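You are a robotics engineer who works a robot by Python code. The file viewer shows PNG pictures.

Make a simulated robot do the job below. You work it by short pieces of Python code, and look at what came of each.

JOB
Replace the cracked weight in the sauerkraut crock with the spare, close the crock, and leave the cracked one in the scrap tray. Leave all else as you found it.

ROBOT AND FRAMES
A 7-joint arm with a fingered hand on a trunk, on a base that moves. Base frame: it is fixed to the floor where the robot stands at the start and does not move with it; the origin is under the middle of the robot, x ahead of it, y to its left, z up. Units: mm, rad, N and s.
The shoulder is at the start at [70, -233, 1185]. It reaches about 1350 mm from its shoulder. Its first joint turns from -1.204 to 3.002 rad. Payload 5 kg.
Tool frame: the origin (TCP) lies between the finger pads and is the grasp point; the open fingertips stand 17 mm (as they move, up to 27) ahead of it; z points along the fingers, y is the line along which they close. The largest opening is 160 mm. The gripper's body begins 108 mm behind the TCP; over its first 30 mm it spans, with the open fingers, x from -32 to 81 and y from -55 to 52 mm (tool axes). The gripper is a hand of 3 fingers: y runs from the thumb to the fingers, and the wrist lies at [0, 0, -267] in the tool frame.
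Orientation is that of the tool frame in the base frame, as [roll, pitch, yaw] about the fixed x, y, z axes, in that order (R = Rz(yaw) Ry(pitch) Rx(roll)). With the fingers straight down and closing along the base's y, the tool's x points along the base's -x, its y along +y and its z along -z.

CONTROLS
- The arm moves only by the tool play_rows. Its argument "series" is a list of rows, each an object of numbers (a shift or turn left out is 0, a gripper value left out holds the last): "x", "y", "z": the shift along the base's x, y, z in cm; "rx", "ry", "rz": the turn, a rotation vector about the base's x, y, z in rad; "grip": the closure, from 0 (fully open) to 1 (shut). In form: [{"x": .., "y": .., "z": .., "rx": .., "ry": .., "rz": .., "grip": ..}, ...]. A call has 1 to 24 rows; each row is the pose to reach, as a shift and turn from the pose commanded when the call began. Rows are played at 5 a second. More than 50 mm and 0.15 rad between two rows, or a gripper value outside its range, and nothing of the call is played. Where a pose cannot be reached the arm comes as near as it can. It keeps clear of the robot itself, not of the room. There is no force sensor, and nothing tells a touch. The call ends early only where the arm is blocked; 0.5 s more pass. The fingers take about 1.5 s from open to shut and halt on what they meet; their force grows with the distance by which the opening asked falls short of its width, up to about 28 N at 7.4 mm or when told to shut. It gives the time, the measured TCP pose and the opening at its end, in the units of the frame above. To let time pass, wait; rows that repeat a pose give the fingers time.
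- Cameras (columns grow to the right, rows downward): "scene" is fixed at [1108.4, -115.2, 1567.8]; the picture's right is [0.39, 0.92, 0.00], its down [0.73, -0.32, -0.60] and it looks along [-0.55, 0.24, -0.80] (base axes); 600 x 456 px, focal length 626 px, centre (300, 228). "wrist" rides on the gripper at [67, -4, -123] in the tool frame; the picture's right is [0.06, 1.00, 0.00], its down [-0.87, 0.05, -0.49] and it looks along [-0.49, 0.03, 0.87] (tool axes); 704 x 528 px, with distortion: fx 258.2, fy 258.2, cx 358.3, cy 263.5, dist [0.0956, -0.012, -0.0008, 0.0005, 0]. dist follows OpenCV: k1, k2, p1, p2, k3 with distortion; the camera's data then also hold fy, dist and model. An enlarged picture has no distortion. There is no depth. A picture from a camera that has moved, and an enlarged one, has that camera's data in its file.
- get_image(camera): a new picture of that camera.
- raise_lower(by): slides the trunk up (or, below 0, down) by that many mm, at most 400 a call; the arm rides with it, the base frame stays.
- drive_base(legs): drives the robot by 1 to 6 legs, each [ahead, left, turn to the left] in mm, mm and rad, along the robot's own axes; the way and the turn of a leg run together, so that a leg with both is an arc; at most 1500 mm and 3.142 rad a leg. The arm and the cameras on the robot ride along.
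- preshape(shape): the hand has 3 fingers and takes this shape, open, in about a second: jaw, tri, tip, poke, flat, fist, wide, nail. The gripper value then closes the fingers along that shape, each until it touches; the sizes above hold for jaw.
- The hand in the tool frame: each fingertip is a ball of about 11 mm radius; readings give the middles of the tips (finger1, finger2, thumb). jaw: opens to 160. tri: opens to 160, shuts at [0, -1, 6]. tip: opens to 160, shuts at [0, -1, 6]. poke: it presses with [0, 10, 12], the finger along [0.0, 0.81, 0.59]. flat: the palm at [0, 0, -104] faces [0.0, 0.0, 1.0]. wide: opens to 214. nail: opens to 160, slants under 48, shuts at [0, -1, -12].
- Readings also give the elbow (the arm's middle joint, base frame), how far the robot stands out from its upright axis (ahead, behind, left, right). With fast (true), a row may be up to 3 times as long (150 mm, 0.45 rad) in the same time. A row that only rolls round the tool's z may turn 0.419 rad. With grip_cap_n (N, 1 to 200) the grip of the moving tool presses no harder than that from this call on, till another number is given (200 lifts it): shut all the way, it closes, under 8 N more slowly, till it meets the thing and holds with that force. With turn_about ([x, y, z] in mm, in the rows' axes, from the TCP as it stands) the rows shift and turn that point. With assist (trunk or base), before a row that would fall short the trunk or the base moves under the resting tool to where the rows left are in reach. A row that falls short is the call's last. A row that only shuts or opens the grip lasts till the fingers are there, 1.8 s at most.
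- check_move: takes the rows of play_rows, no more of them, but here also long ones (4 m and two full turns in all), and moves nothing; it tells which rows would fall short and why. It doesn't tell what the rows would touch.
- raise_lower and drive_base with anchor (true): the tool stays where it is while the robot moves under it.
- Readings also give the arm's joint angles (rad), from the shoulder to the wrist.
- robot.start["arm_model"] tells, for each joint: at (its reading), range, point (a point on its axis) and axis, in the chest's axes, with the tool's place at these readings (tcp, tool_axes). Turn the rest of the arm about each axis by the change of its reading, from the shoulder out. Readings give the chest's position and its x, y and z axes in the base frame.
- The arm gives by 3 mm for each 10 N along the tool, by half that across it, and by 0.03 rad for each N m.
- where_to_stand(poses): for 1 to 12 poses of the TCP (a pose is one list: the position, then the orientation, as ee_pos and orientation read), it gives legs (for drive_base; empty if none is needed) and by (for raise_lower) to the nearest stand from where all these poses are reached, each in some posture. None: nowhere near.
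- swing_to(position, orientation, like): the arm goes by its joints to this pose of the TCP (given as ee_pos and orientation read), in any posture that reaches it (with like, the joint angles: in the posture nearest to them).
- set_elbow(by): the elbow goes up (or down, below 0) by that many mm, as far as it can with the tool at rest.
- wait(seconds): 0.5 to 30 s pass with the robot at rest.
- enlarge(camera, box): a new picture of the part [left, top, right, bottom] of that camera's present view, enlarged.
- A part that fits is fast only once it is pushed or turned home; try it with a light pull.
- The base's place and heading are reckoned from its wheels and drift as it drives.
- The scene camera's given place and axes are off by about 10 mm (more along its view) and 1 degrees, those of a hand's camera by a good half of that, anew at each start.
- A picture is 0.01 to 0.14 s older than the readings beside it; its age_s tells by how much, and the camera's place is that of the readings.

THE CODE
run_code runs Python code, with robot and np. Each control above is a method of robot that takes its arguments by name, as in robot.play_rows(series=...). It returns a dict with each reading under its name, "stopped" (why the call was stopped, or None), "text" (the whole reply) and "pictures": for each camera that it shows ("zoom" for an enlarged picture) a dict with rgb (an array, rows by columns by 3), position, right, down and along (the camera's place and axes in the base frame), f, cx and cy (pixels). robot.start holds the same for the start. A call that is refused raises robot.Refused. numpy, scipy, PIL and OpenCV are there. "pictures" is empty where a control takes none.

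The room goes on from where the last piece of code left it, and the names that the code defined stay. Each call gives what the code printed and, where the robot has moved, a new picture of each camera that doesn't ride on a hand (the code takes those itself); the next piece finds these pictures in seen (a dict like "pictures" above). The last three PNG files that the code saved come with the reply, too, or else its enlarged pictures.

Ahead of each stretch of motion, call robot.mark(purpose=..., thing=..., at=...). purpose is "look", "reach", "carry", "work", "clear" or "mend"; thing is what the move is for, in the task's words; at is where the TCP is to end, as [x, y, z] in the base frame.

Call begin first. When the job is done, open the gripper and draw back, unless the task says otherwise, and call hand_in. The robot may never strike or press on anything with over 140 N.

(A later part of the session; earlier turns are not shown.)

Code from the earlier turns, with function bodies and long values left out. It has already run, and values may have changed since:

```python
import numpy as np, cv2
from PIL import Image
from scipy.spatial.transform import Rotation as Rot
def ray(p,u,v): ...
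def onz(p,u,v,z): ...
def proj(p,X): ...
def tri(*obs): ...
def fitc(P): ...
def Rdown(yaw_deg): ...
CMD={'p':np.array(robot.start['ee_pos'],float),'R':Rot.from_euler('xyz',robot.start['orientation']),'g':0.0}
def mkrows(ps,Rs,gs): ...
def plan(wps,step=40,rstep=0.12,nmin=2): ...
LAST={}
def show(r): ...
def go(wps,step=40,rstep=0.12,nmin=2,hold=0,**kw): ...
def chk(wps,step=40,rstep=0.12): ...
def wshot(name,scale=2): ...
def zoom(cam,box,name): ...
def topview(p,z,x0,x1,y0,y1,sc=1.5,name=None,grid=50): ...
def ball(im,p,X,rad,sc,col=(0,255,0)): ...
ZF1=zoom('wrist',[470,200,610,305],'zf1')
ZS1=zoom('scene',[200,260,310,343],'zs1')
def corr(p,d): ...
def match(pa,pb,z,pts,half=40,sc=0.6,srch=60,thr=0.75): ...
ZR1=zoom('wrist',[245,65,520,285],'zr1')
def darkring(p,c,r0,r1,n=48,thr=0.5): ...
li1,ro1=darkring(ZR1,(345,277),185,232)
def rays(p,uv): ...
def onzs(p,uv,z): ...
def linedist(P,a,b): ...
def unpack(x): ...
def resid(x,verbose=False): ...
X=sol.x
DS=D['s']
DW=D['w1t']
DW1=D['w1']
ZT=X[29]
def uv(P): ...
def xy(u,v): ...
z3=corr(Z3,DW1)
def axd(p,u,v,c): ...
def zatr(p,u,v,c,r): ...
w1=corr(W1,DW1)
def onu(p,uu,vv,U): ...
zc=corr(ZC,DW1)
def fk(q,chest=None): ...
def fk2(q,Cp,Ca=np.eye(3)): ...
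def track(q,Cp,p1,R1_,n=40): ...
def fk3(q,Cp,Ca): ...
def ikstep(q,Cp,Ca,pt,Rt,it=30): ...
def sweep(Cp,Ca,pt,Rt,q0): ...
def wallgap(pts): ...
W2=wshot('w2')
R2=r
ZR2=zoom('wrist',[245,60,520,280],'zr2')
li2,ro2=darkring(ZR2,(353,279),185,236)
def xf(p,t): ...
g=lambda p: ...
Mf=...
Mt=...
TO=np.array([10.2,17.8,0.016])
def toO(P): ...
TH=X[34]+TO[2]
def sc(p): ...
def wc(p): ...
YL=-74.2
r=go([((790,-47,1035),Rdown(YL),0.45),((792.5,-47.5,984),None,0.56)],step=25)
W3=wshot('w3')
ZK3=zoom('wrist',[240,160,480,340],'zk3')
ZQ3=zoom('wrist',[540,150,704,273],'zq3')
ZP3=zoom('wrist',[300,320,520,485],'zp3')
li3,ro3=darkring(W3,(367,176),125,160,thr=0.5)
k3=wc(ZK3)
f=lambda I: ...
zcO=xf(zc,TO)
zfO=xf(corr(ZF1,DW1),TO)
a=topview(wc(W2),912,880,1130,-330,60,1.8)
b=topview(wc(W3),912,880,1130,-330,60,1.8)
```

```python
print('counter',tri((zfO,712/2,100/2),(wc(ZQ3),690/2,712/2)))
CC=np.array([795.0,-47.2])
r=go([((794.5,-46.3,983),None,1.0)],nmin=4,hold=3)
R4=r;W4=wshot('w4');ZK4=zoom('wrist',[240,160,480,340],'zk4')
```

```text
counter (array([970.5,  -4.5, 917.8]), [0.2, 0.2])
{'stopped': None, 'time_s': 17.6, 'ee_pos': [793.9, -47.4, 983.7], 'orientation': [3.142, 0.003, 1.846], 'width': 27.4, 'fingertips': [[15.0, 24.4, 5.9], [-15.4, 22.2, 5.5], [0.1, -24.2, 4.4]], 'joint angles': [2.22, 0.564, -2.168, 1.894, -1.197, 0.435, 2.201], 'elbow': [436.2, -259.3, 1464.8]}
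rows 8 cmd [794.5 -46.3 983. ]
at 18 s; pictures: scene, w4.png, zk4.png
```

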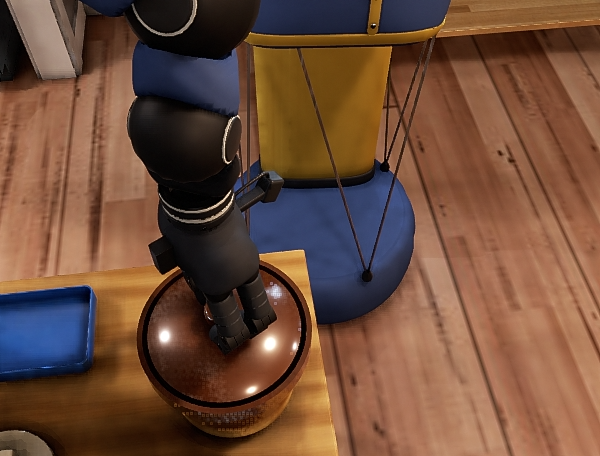

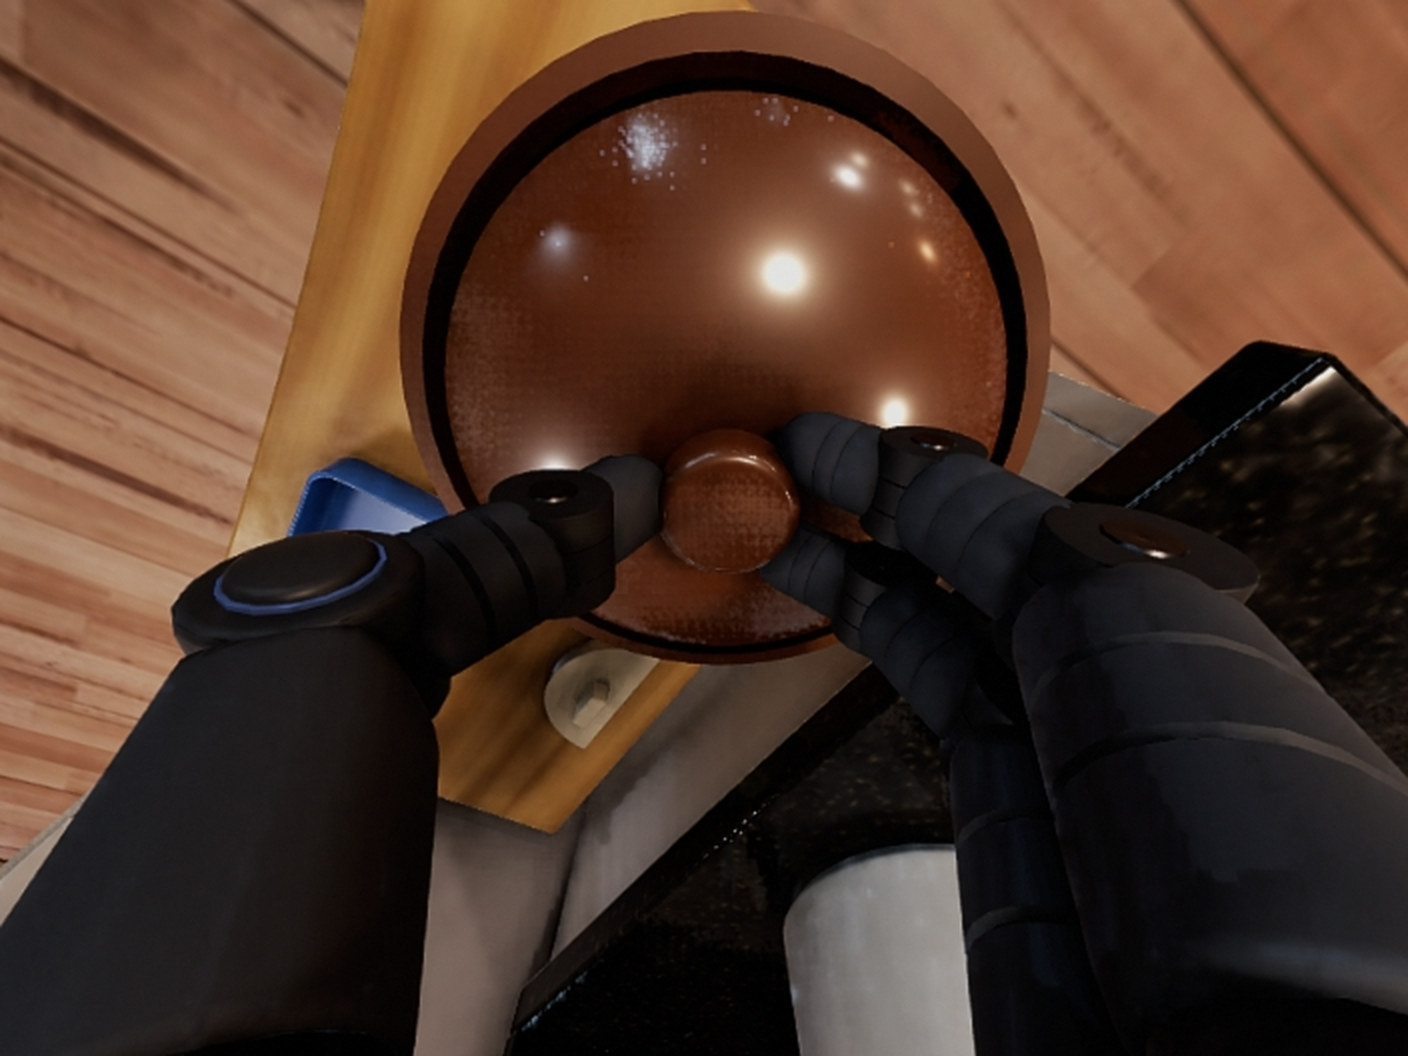

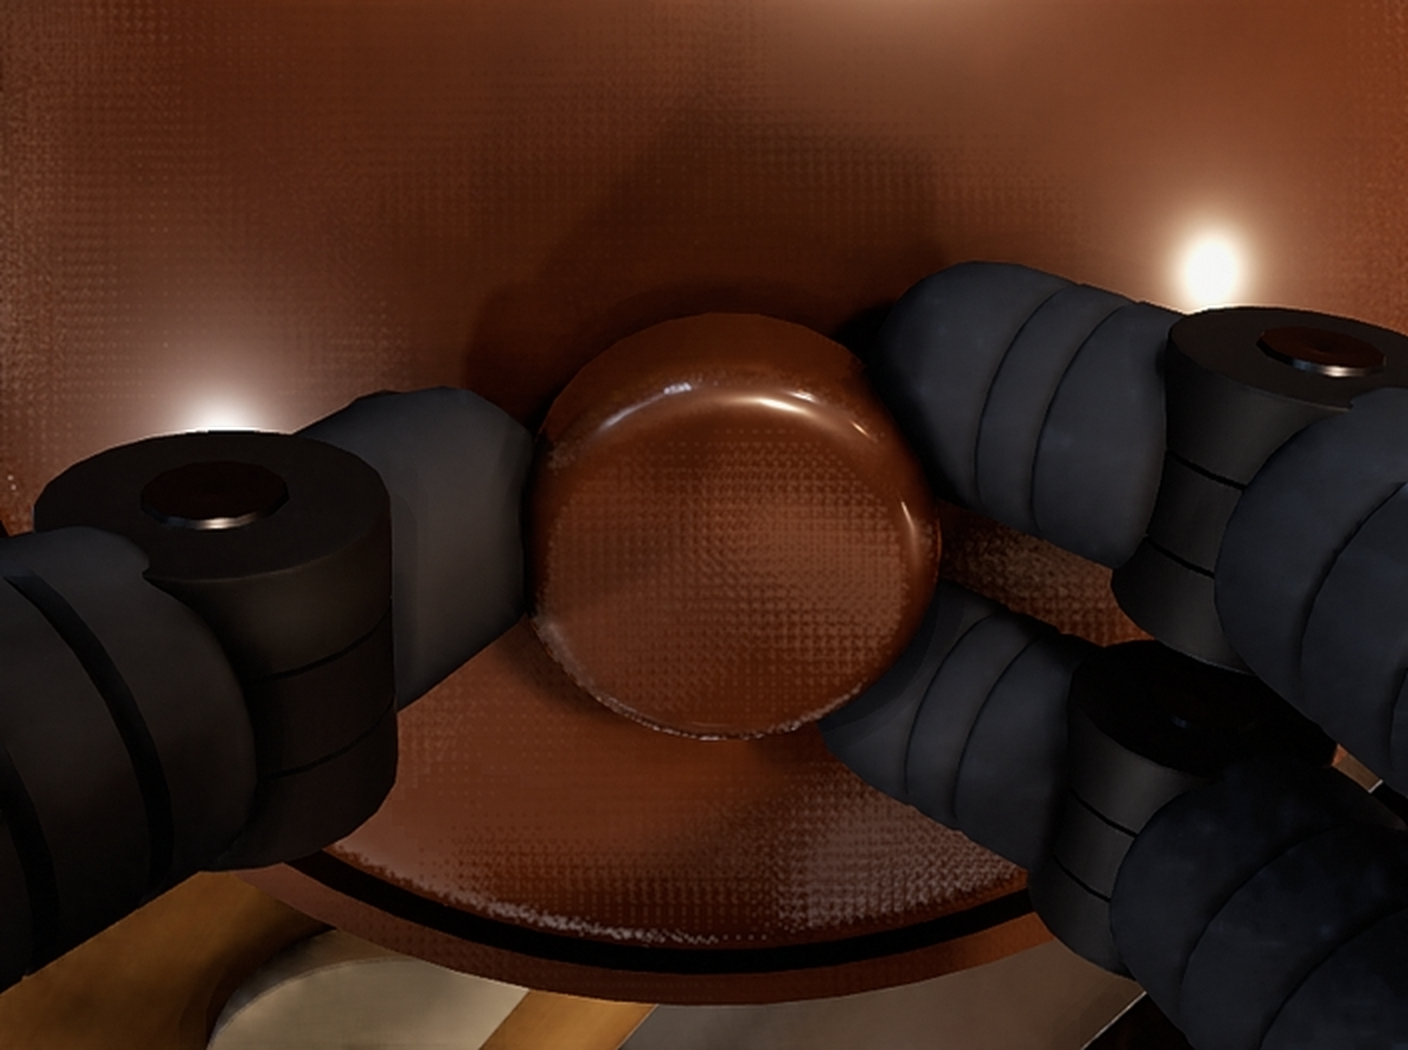

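```python
LIDC=np.r_[xy(120,458),0];print(LIDC)
robot.mark(purpose='carry',thing='crock lid',at=[float(LIDC[0]),float(LIDC[1]),978])
r=go([((794.5,-46.3,1043),None,None)],step=15)
R5=r;W5=wshot('w5');ZS5=zoom('scene',[120,225,340,440],'zs5')
```

```text
[1043.1 -111.2    0. ]
{'stopped': None, 'time_s': 19.1, 'ee_pos': [794.4, -46.9, 1043.5], 'orientation': [3.142, 0.003, 1.846], 'width': 25.4, 'fingertips': [[15.0, 24.4, 5.9], [-15.4, 22.2, 5.5], [-0.1, -22.7, 4.1]], 'joint angles': [2.292, 0.555, -2.15, 1.868, -1.246, 0.517, 2.171], 'elbow': [418.1, -251.5, 1495.3]}
rows 5 cmd [ 794.5  -46.3 1043. ]
at 19 s; pictures: scene, w5.png, zs5.png
```

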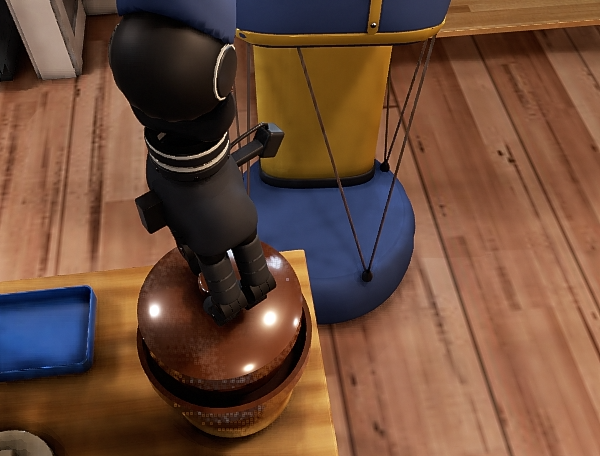

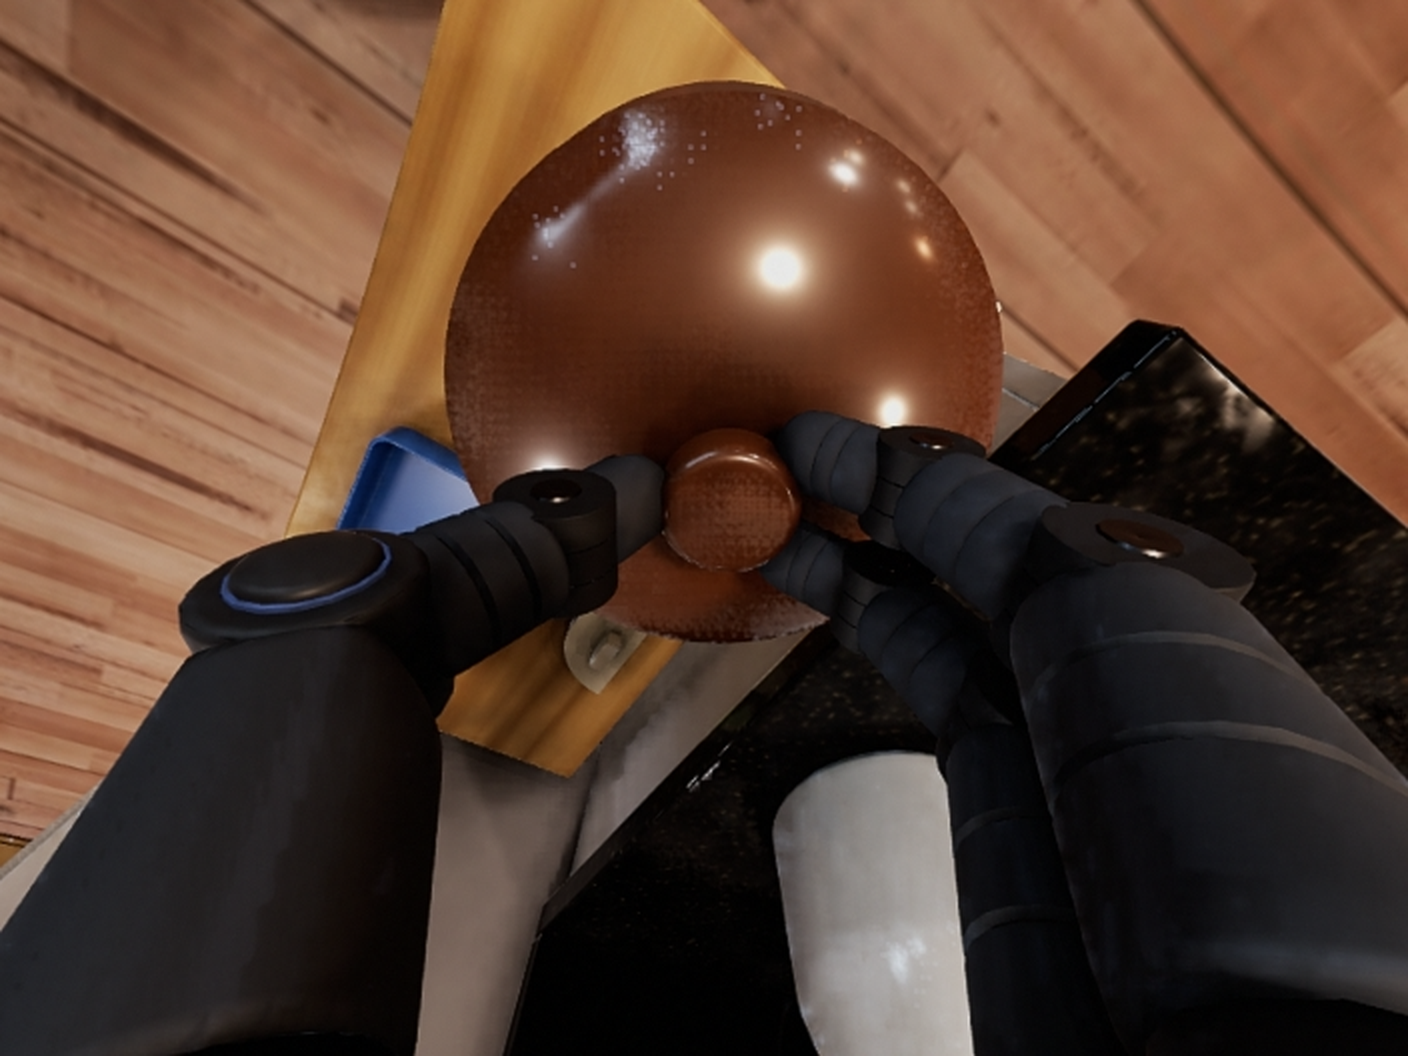

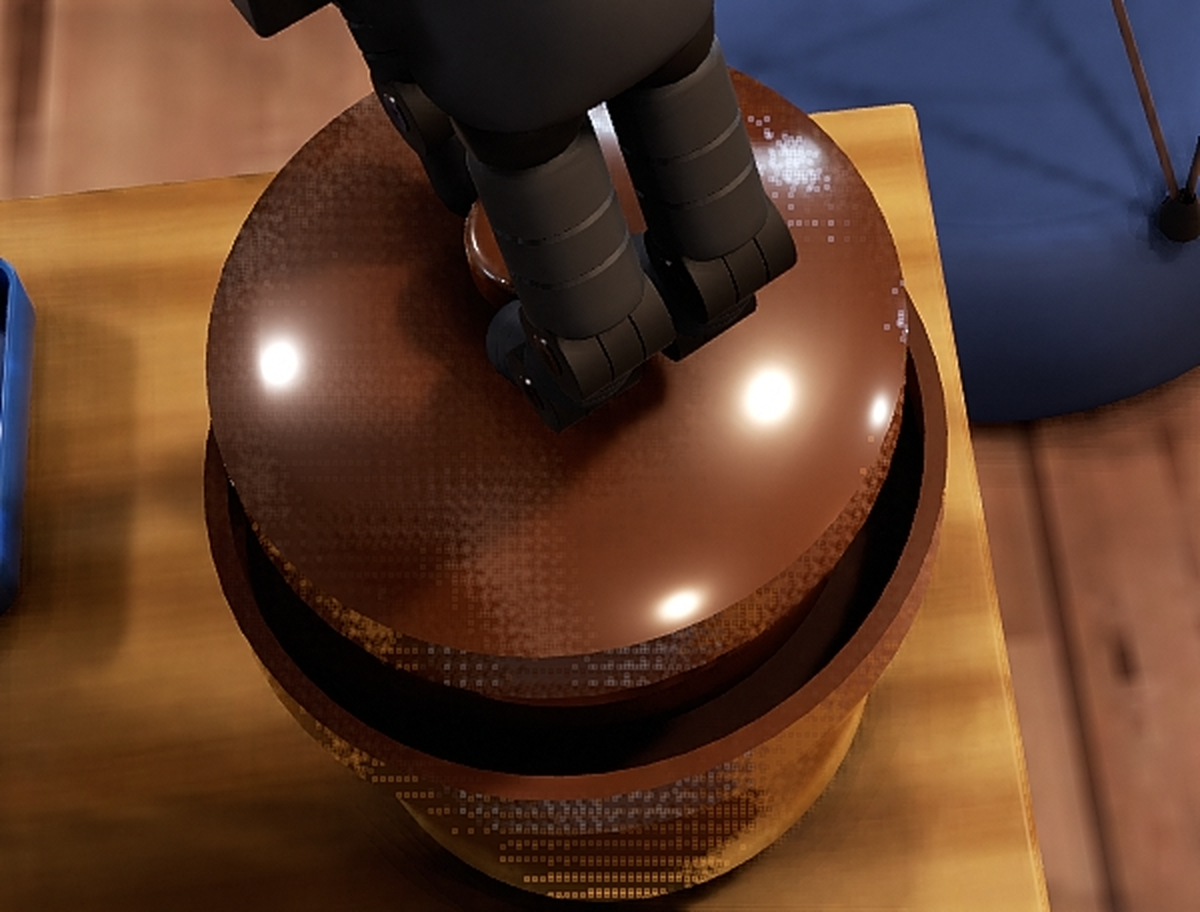

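```python
s5=sc(ZS5)
top=np.array([(207,360),(225,275),(270,185),(340,115),(760,85),(850,170),(900,270),(880,440),(820,535),(740,600),(640,645),(550,657),(450,647),(340,597),(255,520)])/2
for zz in (997,1001,1005): 
    c_,r_,e_=fitc(onzs(s5,top,zz));print(zz,c_,round(r_,1),e_)
c_=fitc(onzs(s5,top,1001))[0]
for pt in [(560,705),(640,695),(720,668),(450,687)]: print(zatr(s5,*pt,c_,85.3)[0])
for pt in [(550,657),(640,645),(450,647)]: print('t',zatr(s5,*pt,c_,85.3)[0])
im=(np.clip((ZS5['rgb']/255.)**0.5,0,1)*255).astype(np.uint8);Image.fromarray(im[230:430,130:480]).resize((1400,800),Image.LANCZOS).save('g.png')
chk([((1043,-111,1030),None,None),((1043,-111,975),None,None)])
print(R5['text'])
```

```text
997 [792.6 -46.4] 85.7 [-0.2 -0.6  0.5  1.   0.3 -1.   0.  -0.5  0.2  0.4  0.9  0.4  0.  -1.
 -0.3]
1001 [794.8 -46.7] 85.1 [-0.2 -0.6  0.5  1.   0.3 -1.   0.  -0.5  0.2  0.4  0.9  0.4  0.  -1.
 -0.3]
1005 [797.1 -47.1] 84.5 [-0.2 -0.6  0.5  1.   0.3 -1.   0.  -0.5  0.2  0.4  0.9  0.4  0.  -1.
 -0.3]
971.2313460170391
970.1830972673135
968.3262072831465
975.2895749793945
t 1000.440639180164
t 999.1905116064045
t 1001.403667937539
12 every row is in reach
fingertips at the last pose, as now bent (base frame): [[1062.0, -90.0, 970.0], [1068.0, -119.0, 970.0], [1021.0, -117.0, 972.0]]
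time_s: 19.1
ee_pos: [794.4, -46.9, 1043.5]
orientation: [3.142, 0.003, 1.846]
width: 25.4
shape: jaw
fingertips: [[15.0, 24.4, 5.9], [-15.4, 22.2, 5.5], [-0.1, -22.7, 4.1]]
joint angles: [2.292, 0.555, -2.15, 1.868, -1.246, 0.517, 2.171]
elbow: [418.1, -251.5, 1495.3]
joints allow a turn about the tool's z of: [0.873, -5.236]
trunk travel left (down, up): [-575.0, 365.0]
robot x, y, heading: [160.5, 374.5, -0.34]
stands out: [813.0, 280.0, 280.0, 603.0]
chest position: [163.9, 367.0, 1184.9]
chest axes: [[0.9412, -0.3377, -0.0049], [0.3378, 0.9412, 0.0036], [0.0034, -0.005, 1.0]]
at 19 s; pictures: scene, g.png
```

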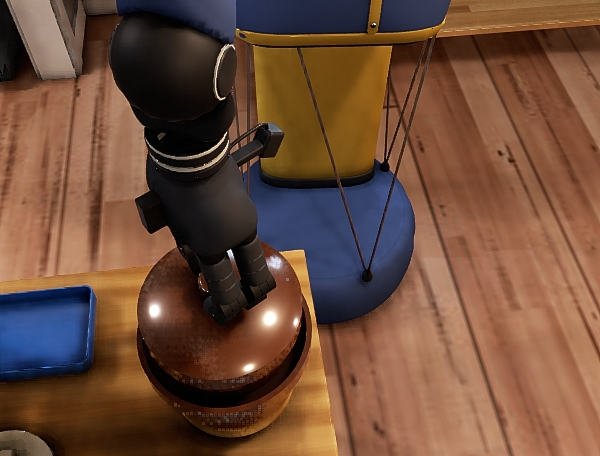

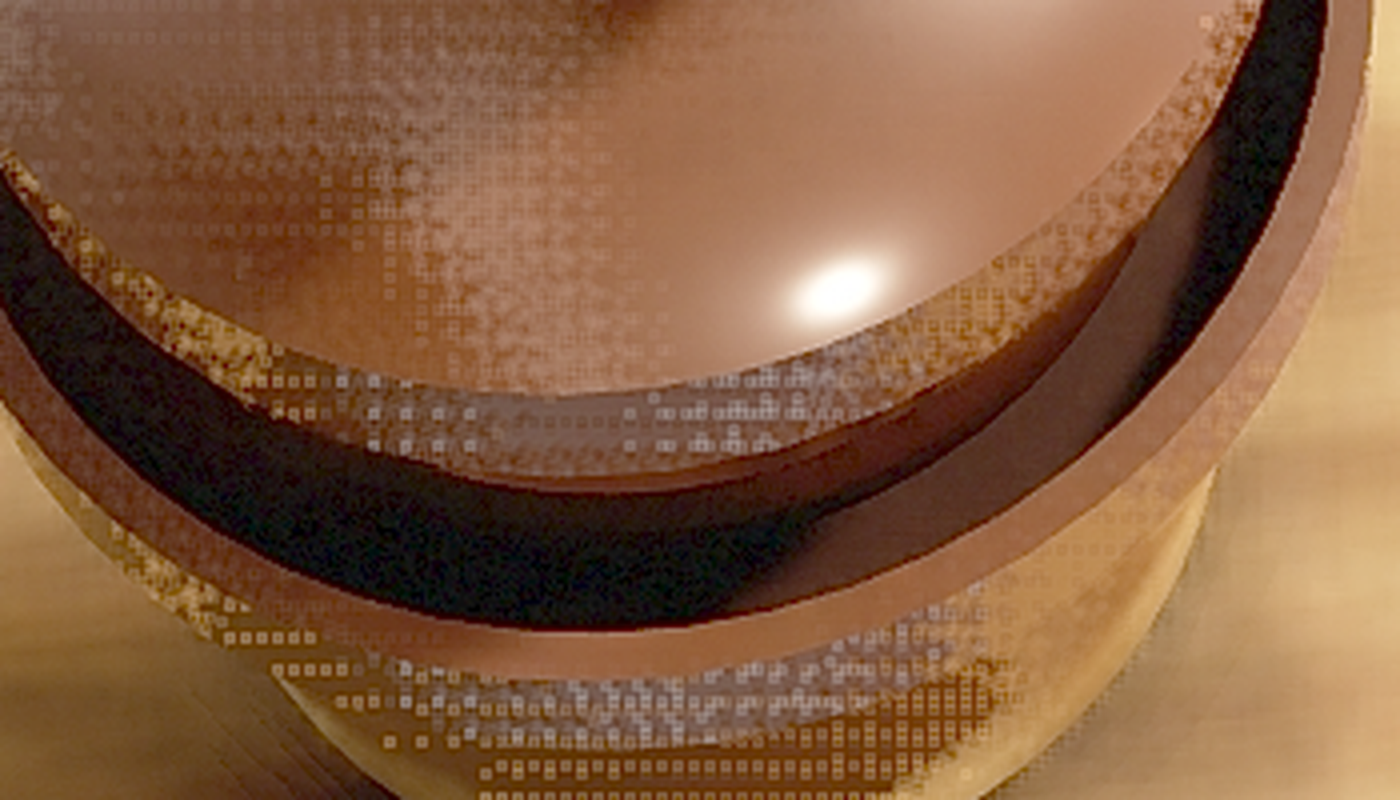

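```python
for pt in [(550,699),(710,666),(805,596),(385,661)]: print(round(zatr(s5,*pt,c_,85.3)[0],1),end=' ')
def go2(wps,tail,step=40,rstep=0.12,hold=0,**kw):
    """a smooth path followed by slow explicit rows (pos,grip)"""
    ps,RR,gs=plan(wps,step,rstep)
    ps=list(ps);gs=list(gs)
    for p,g_ in tail: ps.append(np.array(p,float));RR.append(RR[-1]);gs.append(gs[-1] if g_ is None else g_)
    assert len(ps)<=24,len(ps)
    r=robot.play_rows(series=mkrows(ps,RR,gs),**kw)
    CMD.update(p=np.array(ps[-1]),R=RR[-1],g=float(gs[-1]))
    LAST['r']=r;show(r);print('rows',len(ps),'cmd',CMD['p'])
    if r['stopped'] or 'short' in r['text']: print(r['text'])
    return r
robot.mark(purpose='carry',thing='crock lid',at=[1043,-111,985])
r=go2([((920,-79,1047),None,None),((1025,-106,1030),None,None),((1043,-111,998),None,None)],[((1043,-111,992),None),((1043,-111,988),None),((1043,-111,985),None)],step=30)
R6=r;W6=wshot('w6');ZS6=zoom('scene',[120,235,340,455],'zs6')
```

```text
975.2 972.4 975.5 976.5 {'stopped': None, 'time_s': 22.4, 'ee_pos': [1043.6, -111.0, 985.9], 'orientation': [3.142, 0.003, 1.846], 'width': 24.9, 'fingertips': [[15.1, 23.3, 6.3], [-15.4, 22.2, 5.5], [-0.1, -22.7, 4.1]], 'joint angles': [2.04, 0.197, -2.32, 1.056, -1.227, 0.702, 1.761], 'elbow': [597.6, -119.5, 1414.5]}
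rows 14 cmd [1043. -111.  985.]
at 22 s; pictures: scene, w6.png, zs6.png
```

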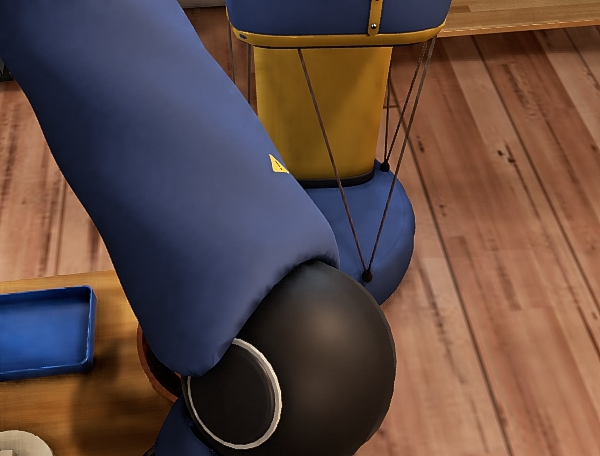

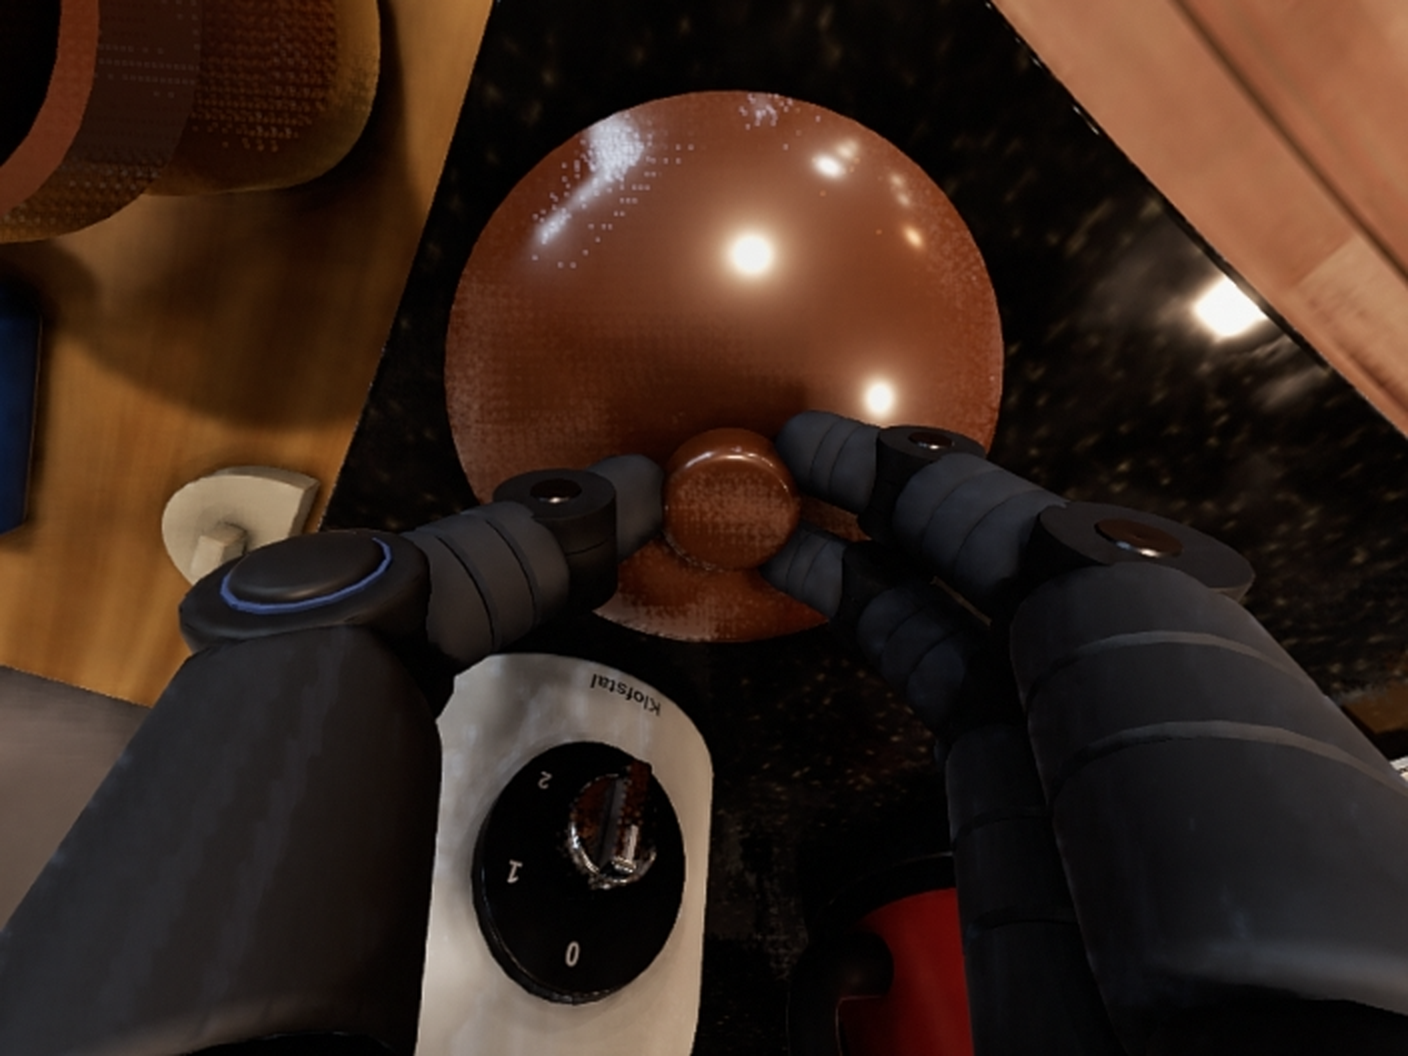

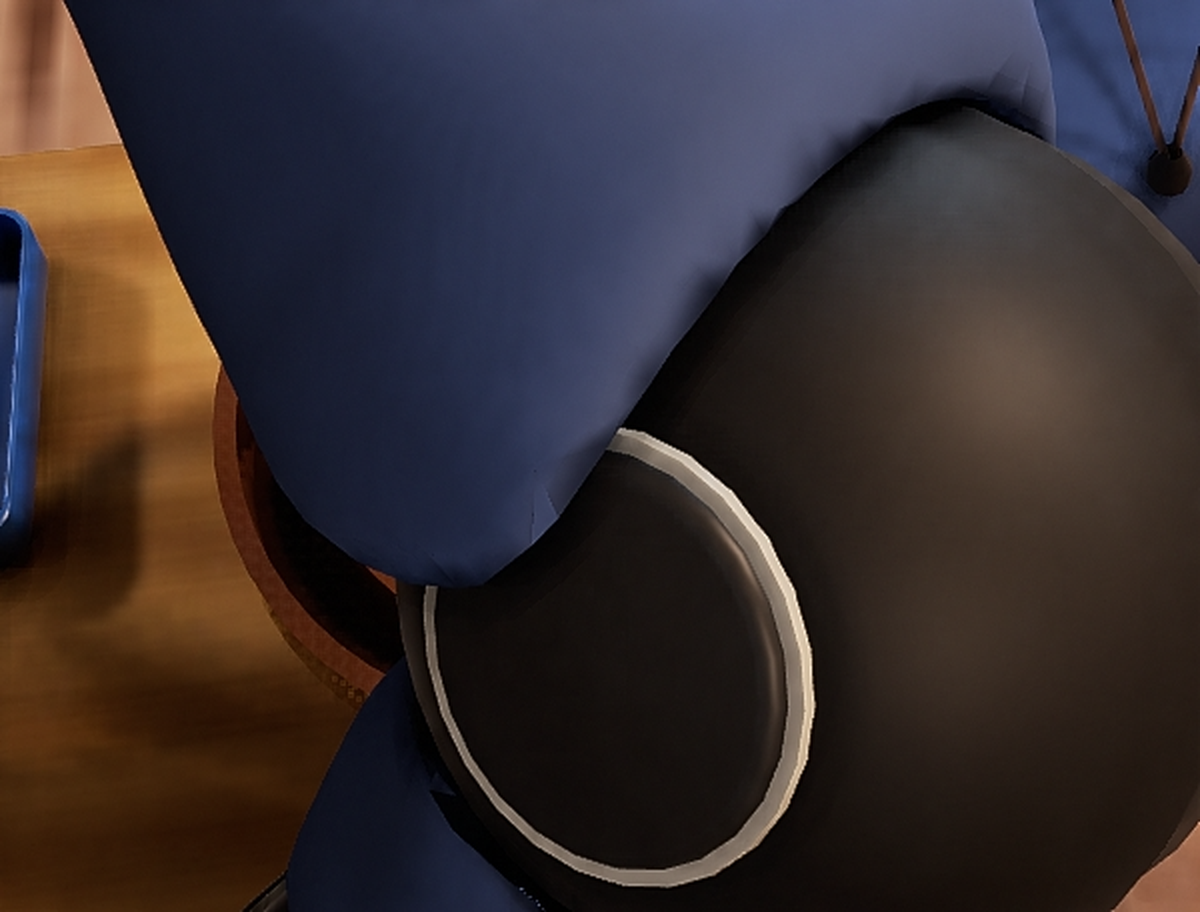

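```python
w6=wc(W6);q3=wc(ZQ3)
for zz in (912,915,918,921):
    print(zz,'side W6',uv(onzs(w6,np.array([(497,2),(420,240),(322,525)])/2,zz))[:,1],'side W3',uv(onzs(q3,np.array([(1030,283),(345,860)])/2,zz))[:,1],
      'front W6',uv(onzs(w6,np.array([(992,2),(1406,438)])/2,zz))[:,0],'front W3',uv(onzs(q3,np.array([(1100,292),(1406,628)])/2,zz))[:,0])
for name,pa,pb,(u,v) in [('a',q3,w6,(28,385)),('b',zfO,w6,(28,385)),('c',wc(W5),w6,(25,400)),('d',wc(W5),w6,(25,470)),('e',wc(W5),w6,(40,560))]:
    x,y=xy(u,v);best=[]
    for zz in np.arange(905,932,1.):
        A=f(topview(pa,zz,x-16,x+16,y-16,y+16,2,grid=0));B=f(topview(pb,zz,x-20,x+20,y-20,y+20,2,grid=0))
        m=cv2.matchTemplate(B,A,cv2.TM_CCOEFF_NORMED);_,mx,_,(cc,rr)=cv2.minMaxLoc(m);best.append((np.hypot(cc-8,rr-8)/2+(mx<0.5)*9,zz,round(mx,2)))
    print(name,sorted(best)[:3])
d=np.abs(W5['rgb'].astype(int)-W6['rgb']).astype(np.uint8)
Image.fromarray(np.hstack([W5['rgb'][30:340,200:520],W6['rgb'][30:340,200:520],d[30:340,200:520]])).resize((1920,620)).save('g.png')
```

```text
912 side W6 [351.5 350.6 351.8] side W3 [354.6 355. ] front W6 [-6.5 -5.9] front W3 [-5.4 -5.4]
915 side W6 [352.6 351.8 352.9] side W3 [351.5 351.9] front W6 [-5.3 -4.8] front W3 [-4.1 -4.2]
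918 side W6 [353.8 352.9 354. ] side W3 [348.5 348.8] front W6 [-4.1 -3.6] front W3 [-2.9 -2.9]
921 side W6 [354.9 354.  355.1] side W3 [345.4 345.8] front W6 [-2.9 -2.4] front W3 [-1.6 -1.7]
a [(np.float64(9.707106781186548), np.float64(930.0), 0.08), (np.float64(9.707106781186548), np.float64(931.0), 0.1), (np.float64(10.118033988749895), np.float64(917.0), 0.24)]
b [(np.float64(9.707106781186548), np.float64(930.0), 0.05), (np.float64(10.118033988749895), np.float64(931.0), 0.08), (np.float64(12.60555127546399), np.float64(910.0), 0.09)]
c [(np.float64(10.0), np.float64(917.0), 0.32), (np.float64(10.0), np.float64(928.0), 0.15), (np.float64(10.118033988749895), np.float64(927.0), 0.11)]
d [(np.float64(9.0), np.float64(908.0), 0.04), (np.float64(9.707106781186548), np.float64(907.0), 0.07), (np.float64(10.118033988749895), np.float64(917.0), 0.27)]
e [(np.float64(1.0), np.float64(916.0), 0.85), (np.float64(1.4142135623730951), np.float64(917.0), 0.85), (np.float64(1.5811388300841898), np.float64(918.0), 0.85)]
at 22 s; pictures: g.png
```

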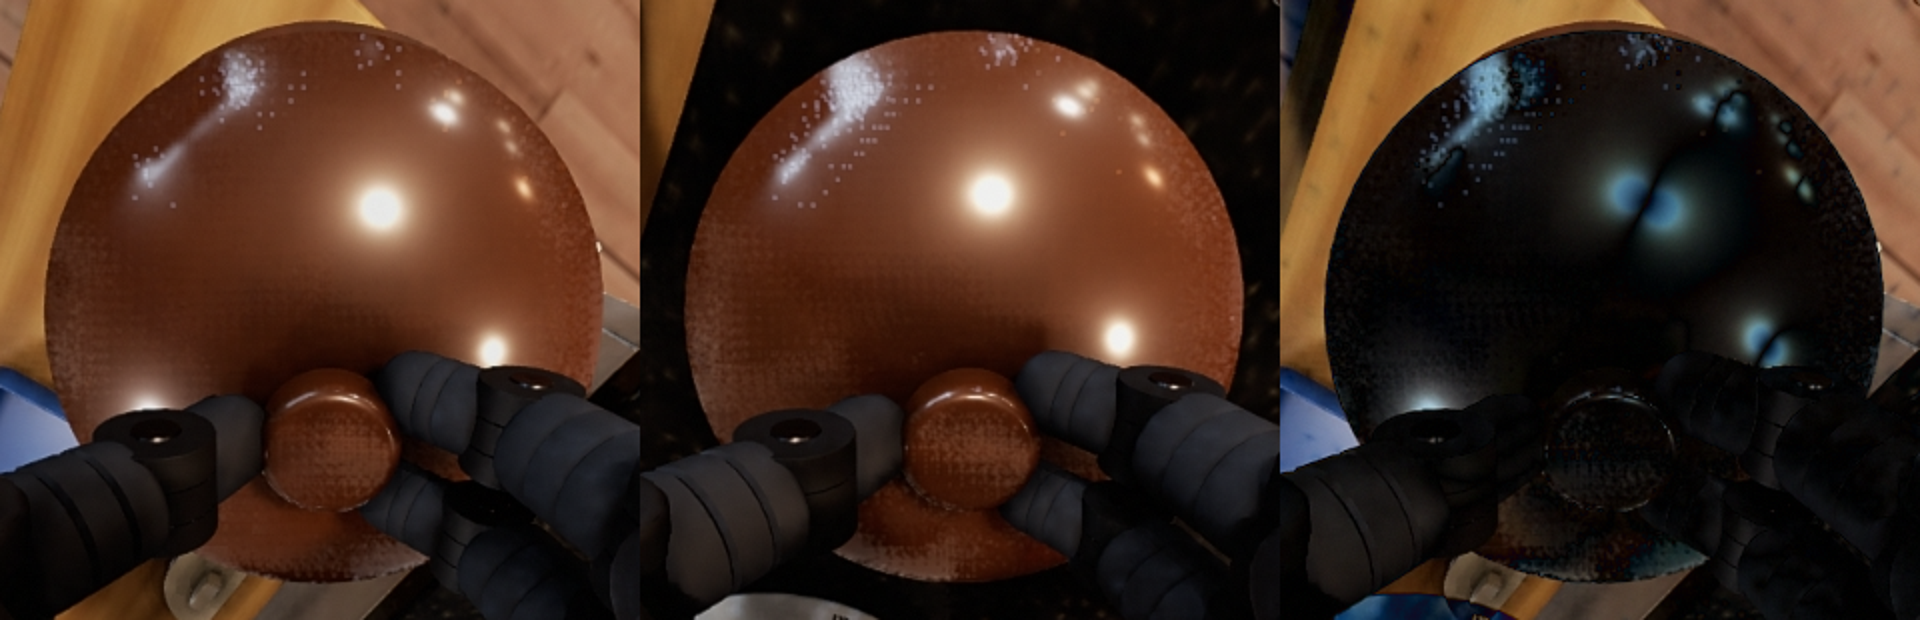

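```python
r=go([((1043,-111,980.5),None,None)],nmin=2)
R7=r;W7=wshot('w7')
d=np.clip(np.abs(W7['rgb'].astype(int)-W6['rgb'])*3,0,255).astype(np.uint8)
Image.fromarray(d).resize((1408,1056)).save('g.png')
```

```text
{'stopped': None, 'time_s': 23.0, 'ee_pos': [1044.3, -109.5, 983.3], 'orientation': [3.138, 0.003, 1.848], 'width': 24.9, 'fingertips': [[15.1, 23.3, 6.3], [-15.4, 22.2, 5.5], [-0.1, -22.7, 4.1]], 'joint angles': [2.04, 0.197, -2.323, 1.061, -1.216, 0.702, 1.768], 'elbow': [597.0, -118.2, 1415.1]}
rows 2 cmd [1043.  -111.   980.5]
at 23 s; pictures: scene, w7.png, g.png
```

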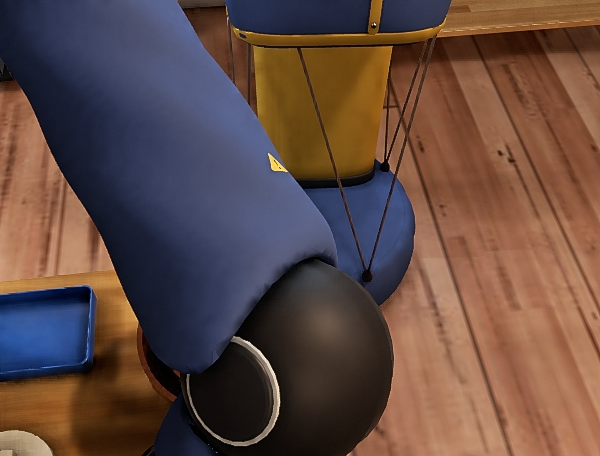

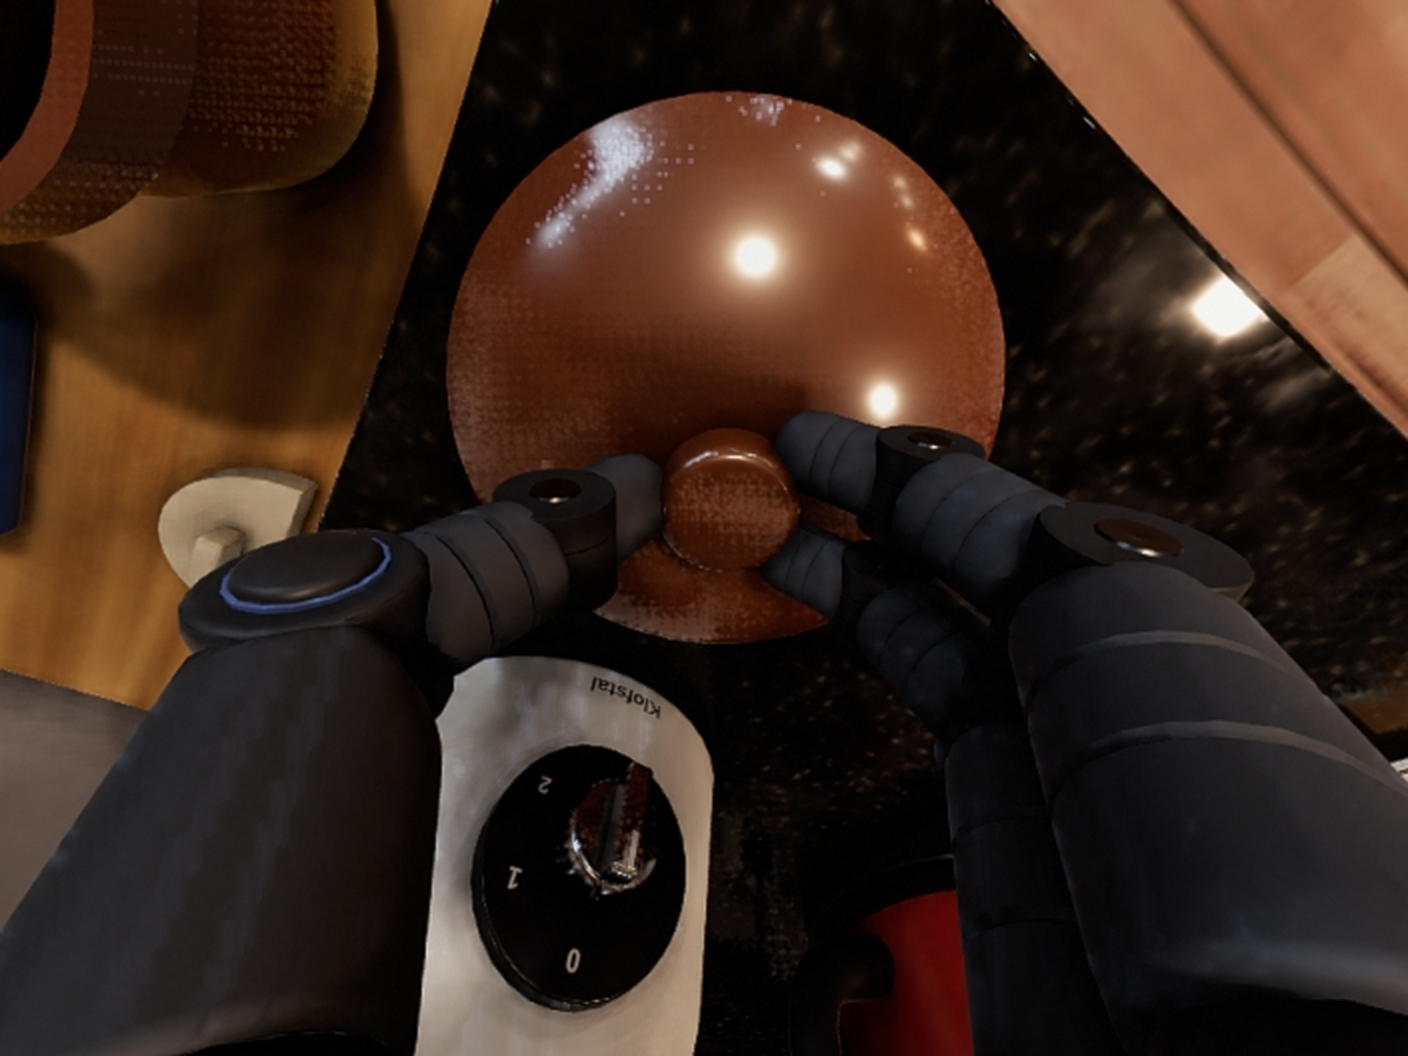

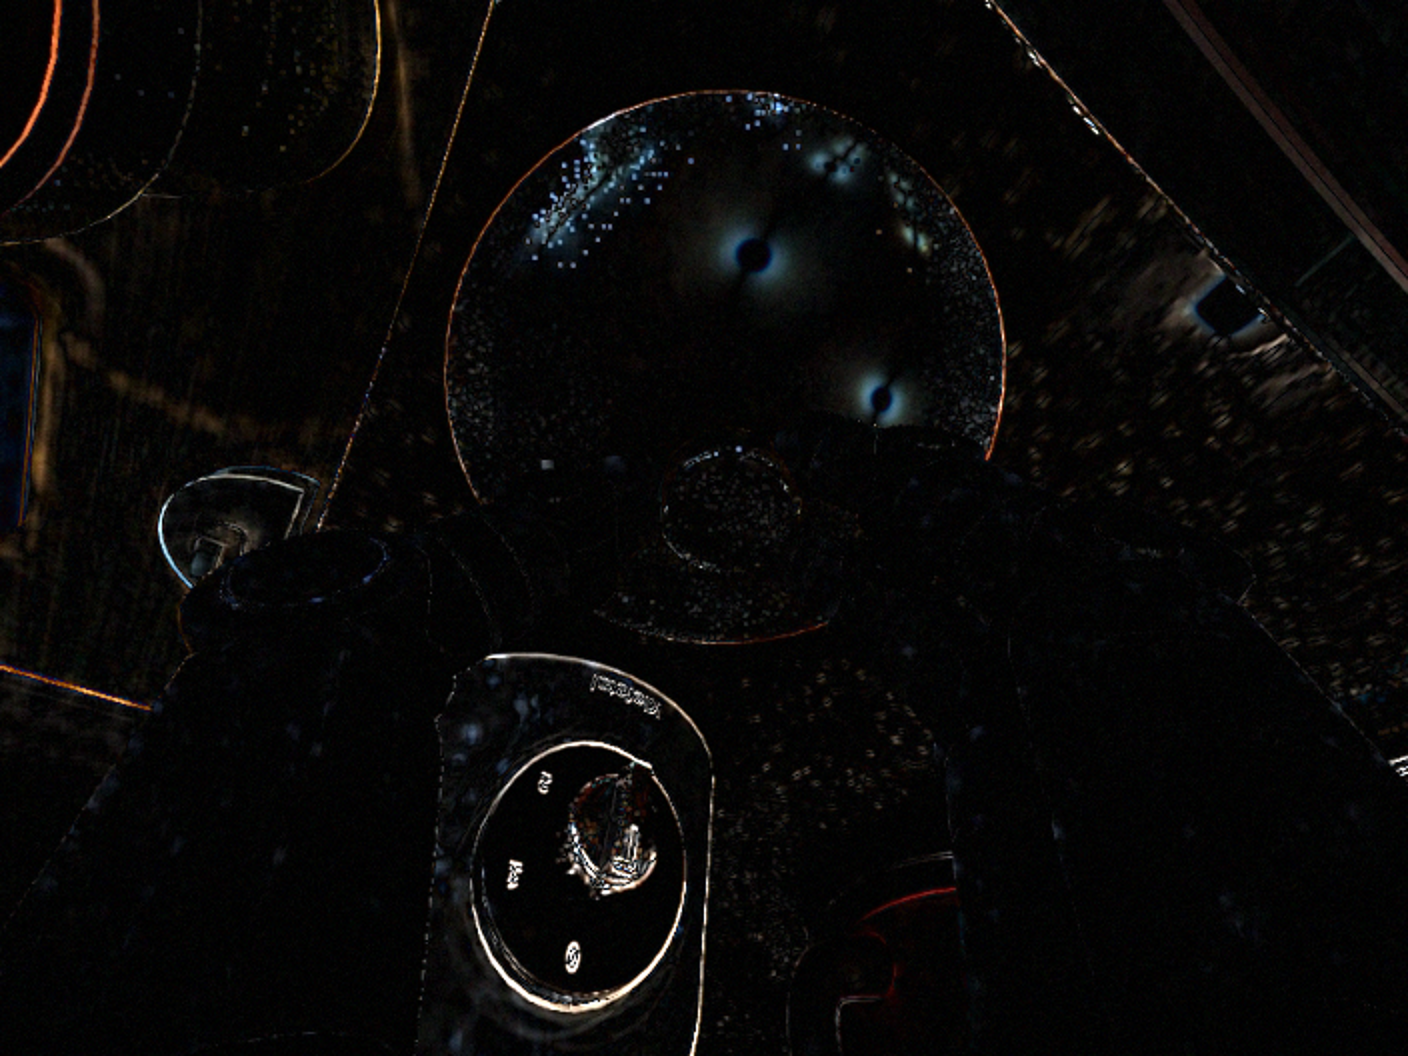

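```python
robot.mark(purpose='clear',thing='crock lid',at=[1043,-111,1025])
r=go([((1043,-111,982),None,0.6)],nmin=3)
W8=wshot('w8');R8=r
robot.mark(purpose='reach',thing='cracked weight',at=[795,-47,880])
r=go([((1040,-110,1022),None,None),((990,-100,1048),None,None),((800,-62,1050),None,0.5)],step=35)
R9=r;W9=wshot('w9');ZW9=zoom('wrist',[250,70,470,290],'zw9');ZS9=zoom('scene',[130,250,320,415],'zs9')
```

```text
{'stopped': None, 'time_s': 25.4, 'ee_pos': [1043.0, -111.8, 982.5], 'orientation': [3.142, 0.003, 1.846], 'width': 63.5, 'fingertips': [[15.0, 42.2, 6.0], [-14.2, 42.6, 5.9], [0.0, -44.3, 5.5]], 'joint angles': [2.037, 0.195, -2.325, 1.056, -1.22, 0.703, 1.763], 'elbow': [598.8, -118.6, 1411.9]}
rows 5 cmd [1043. -111.  982.]
{'stopped': None, 'time_s': 28.0, 'ee_pos': [800.9, -60.5, 1053.0], 'orientation': [3.142, 0.003, 1.846], 'width': 78.6, 'fingertips': [[14.4, 49.9, 5.6], [-14.6, 49.6, 6.1], [0.5, -51.3, 5.1]], 'joint angles': [2.295, 0.559, -2.155, 1.831, -1.265, 0.529, 2.126], 'elbow': [416.1, -252.0, 1494.5]}
rows 10 cmd [ 800.  -62. 1050.]
at 28 s; pictures: scene, w9.png, zw9.png, zs9.png
```

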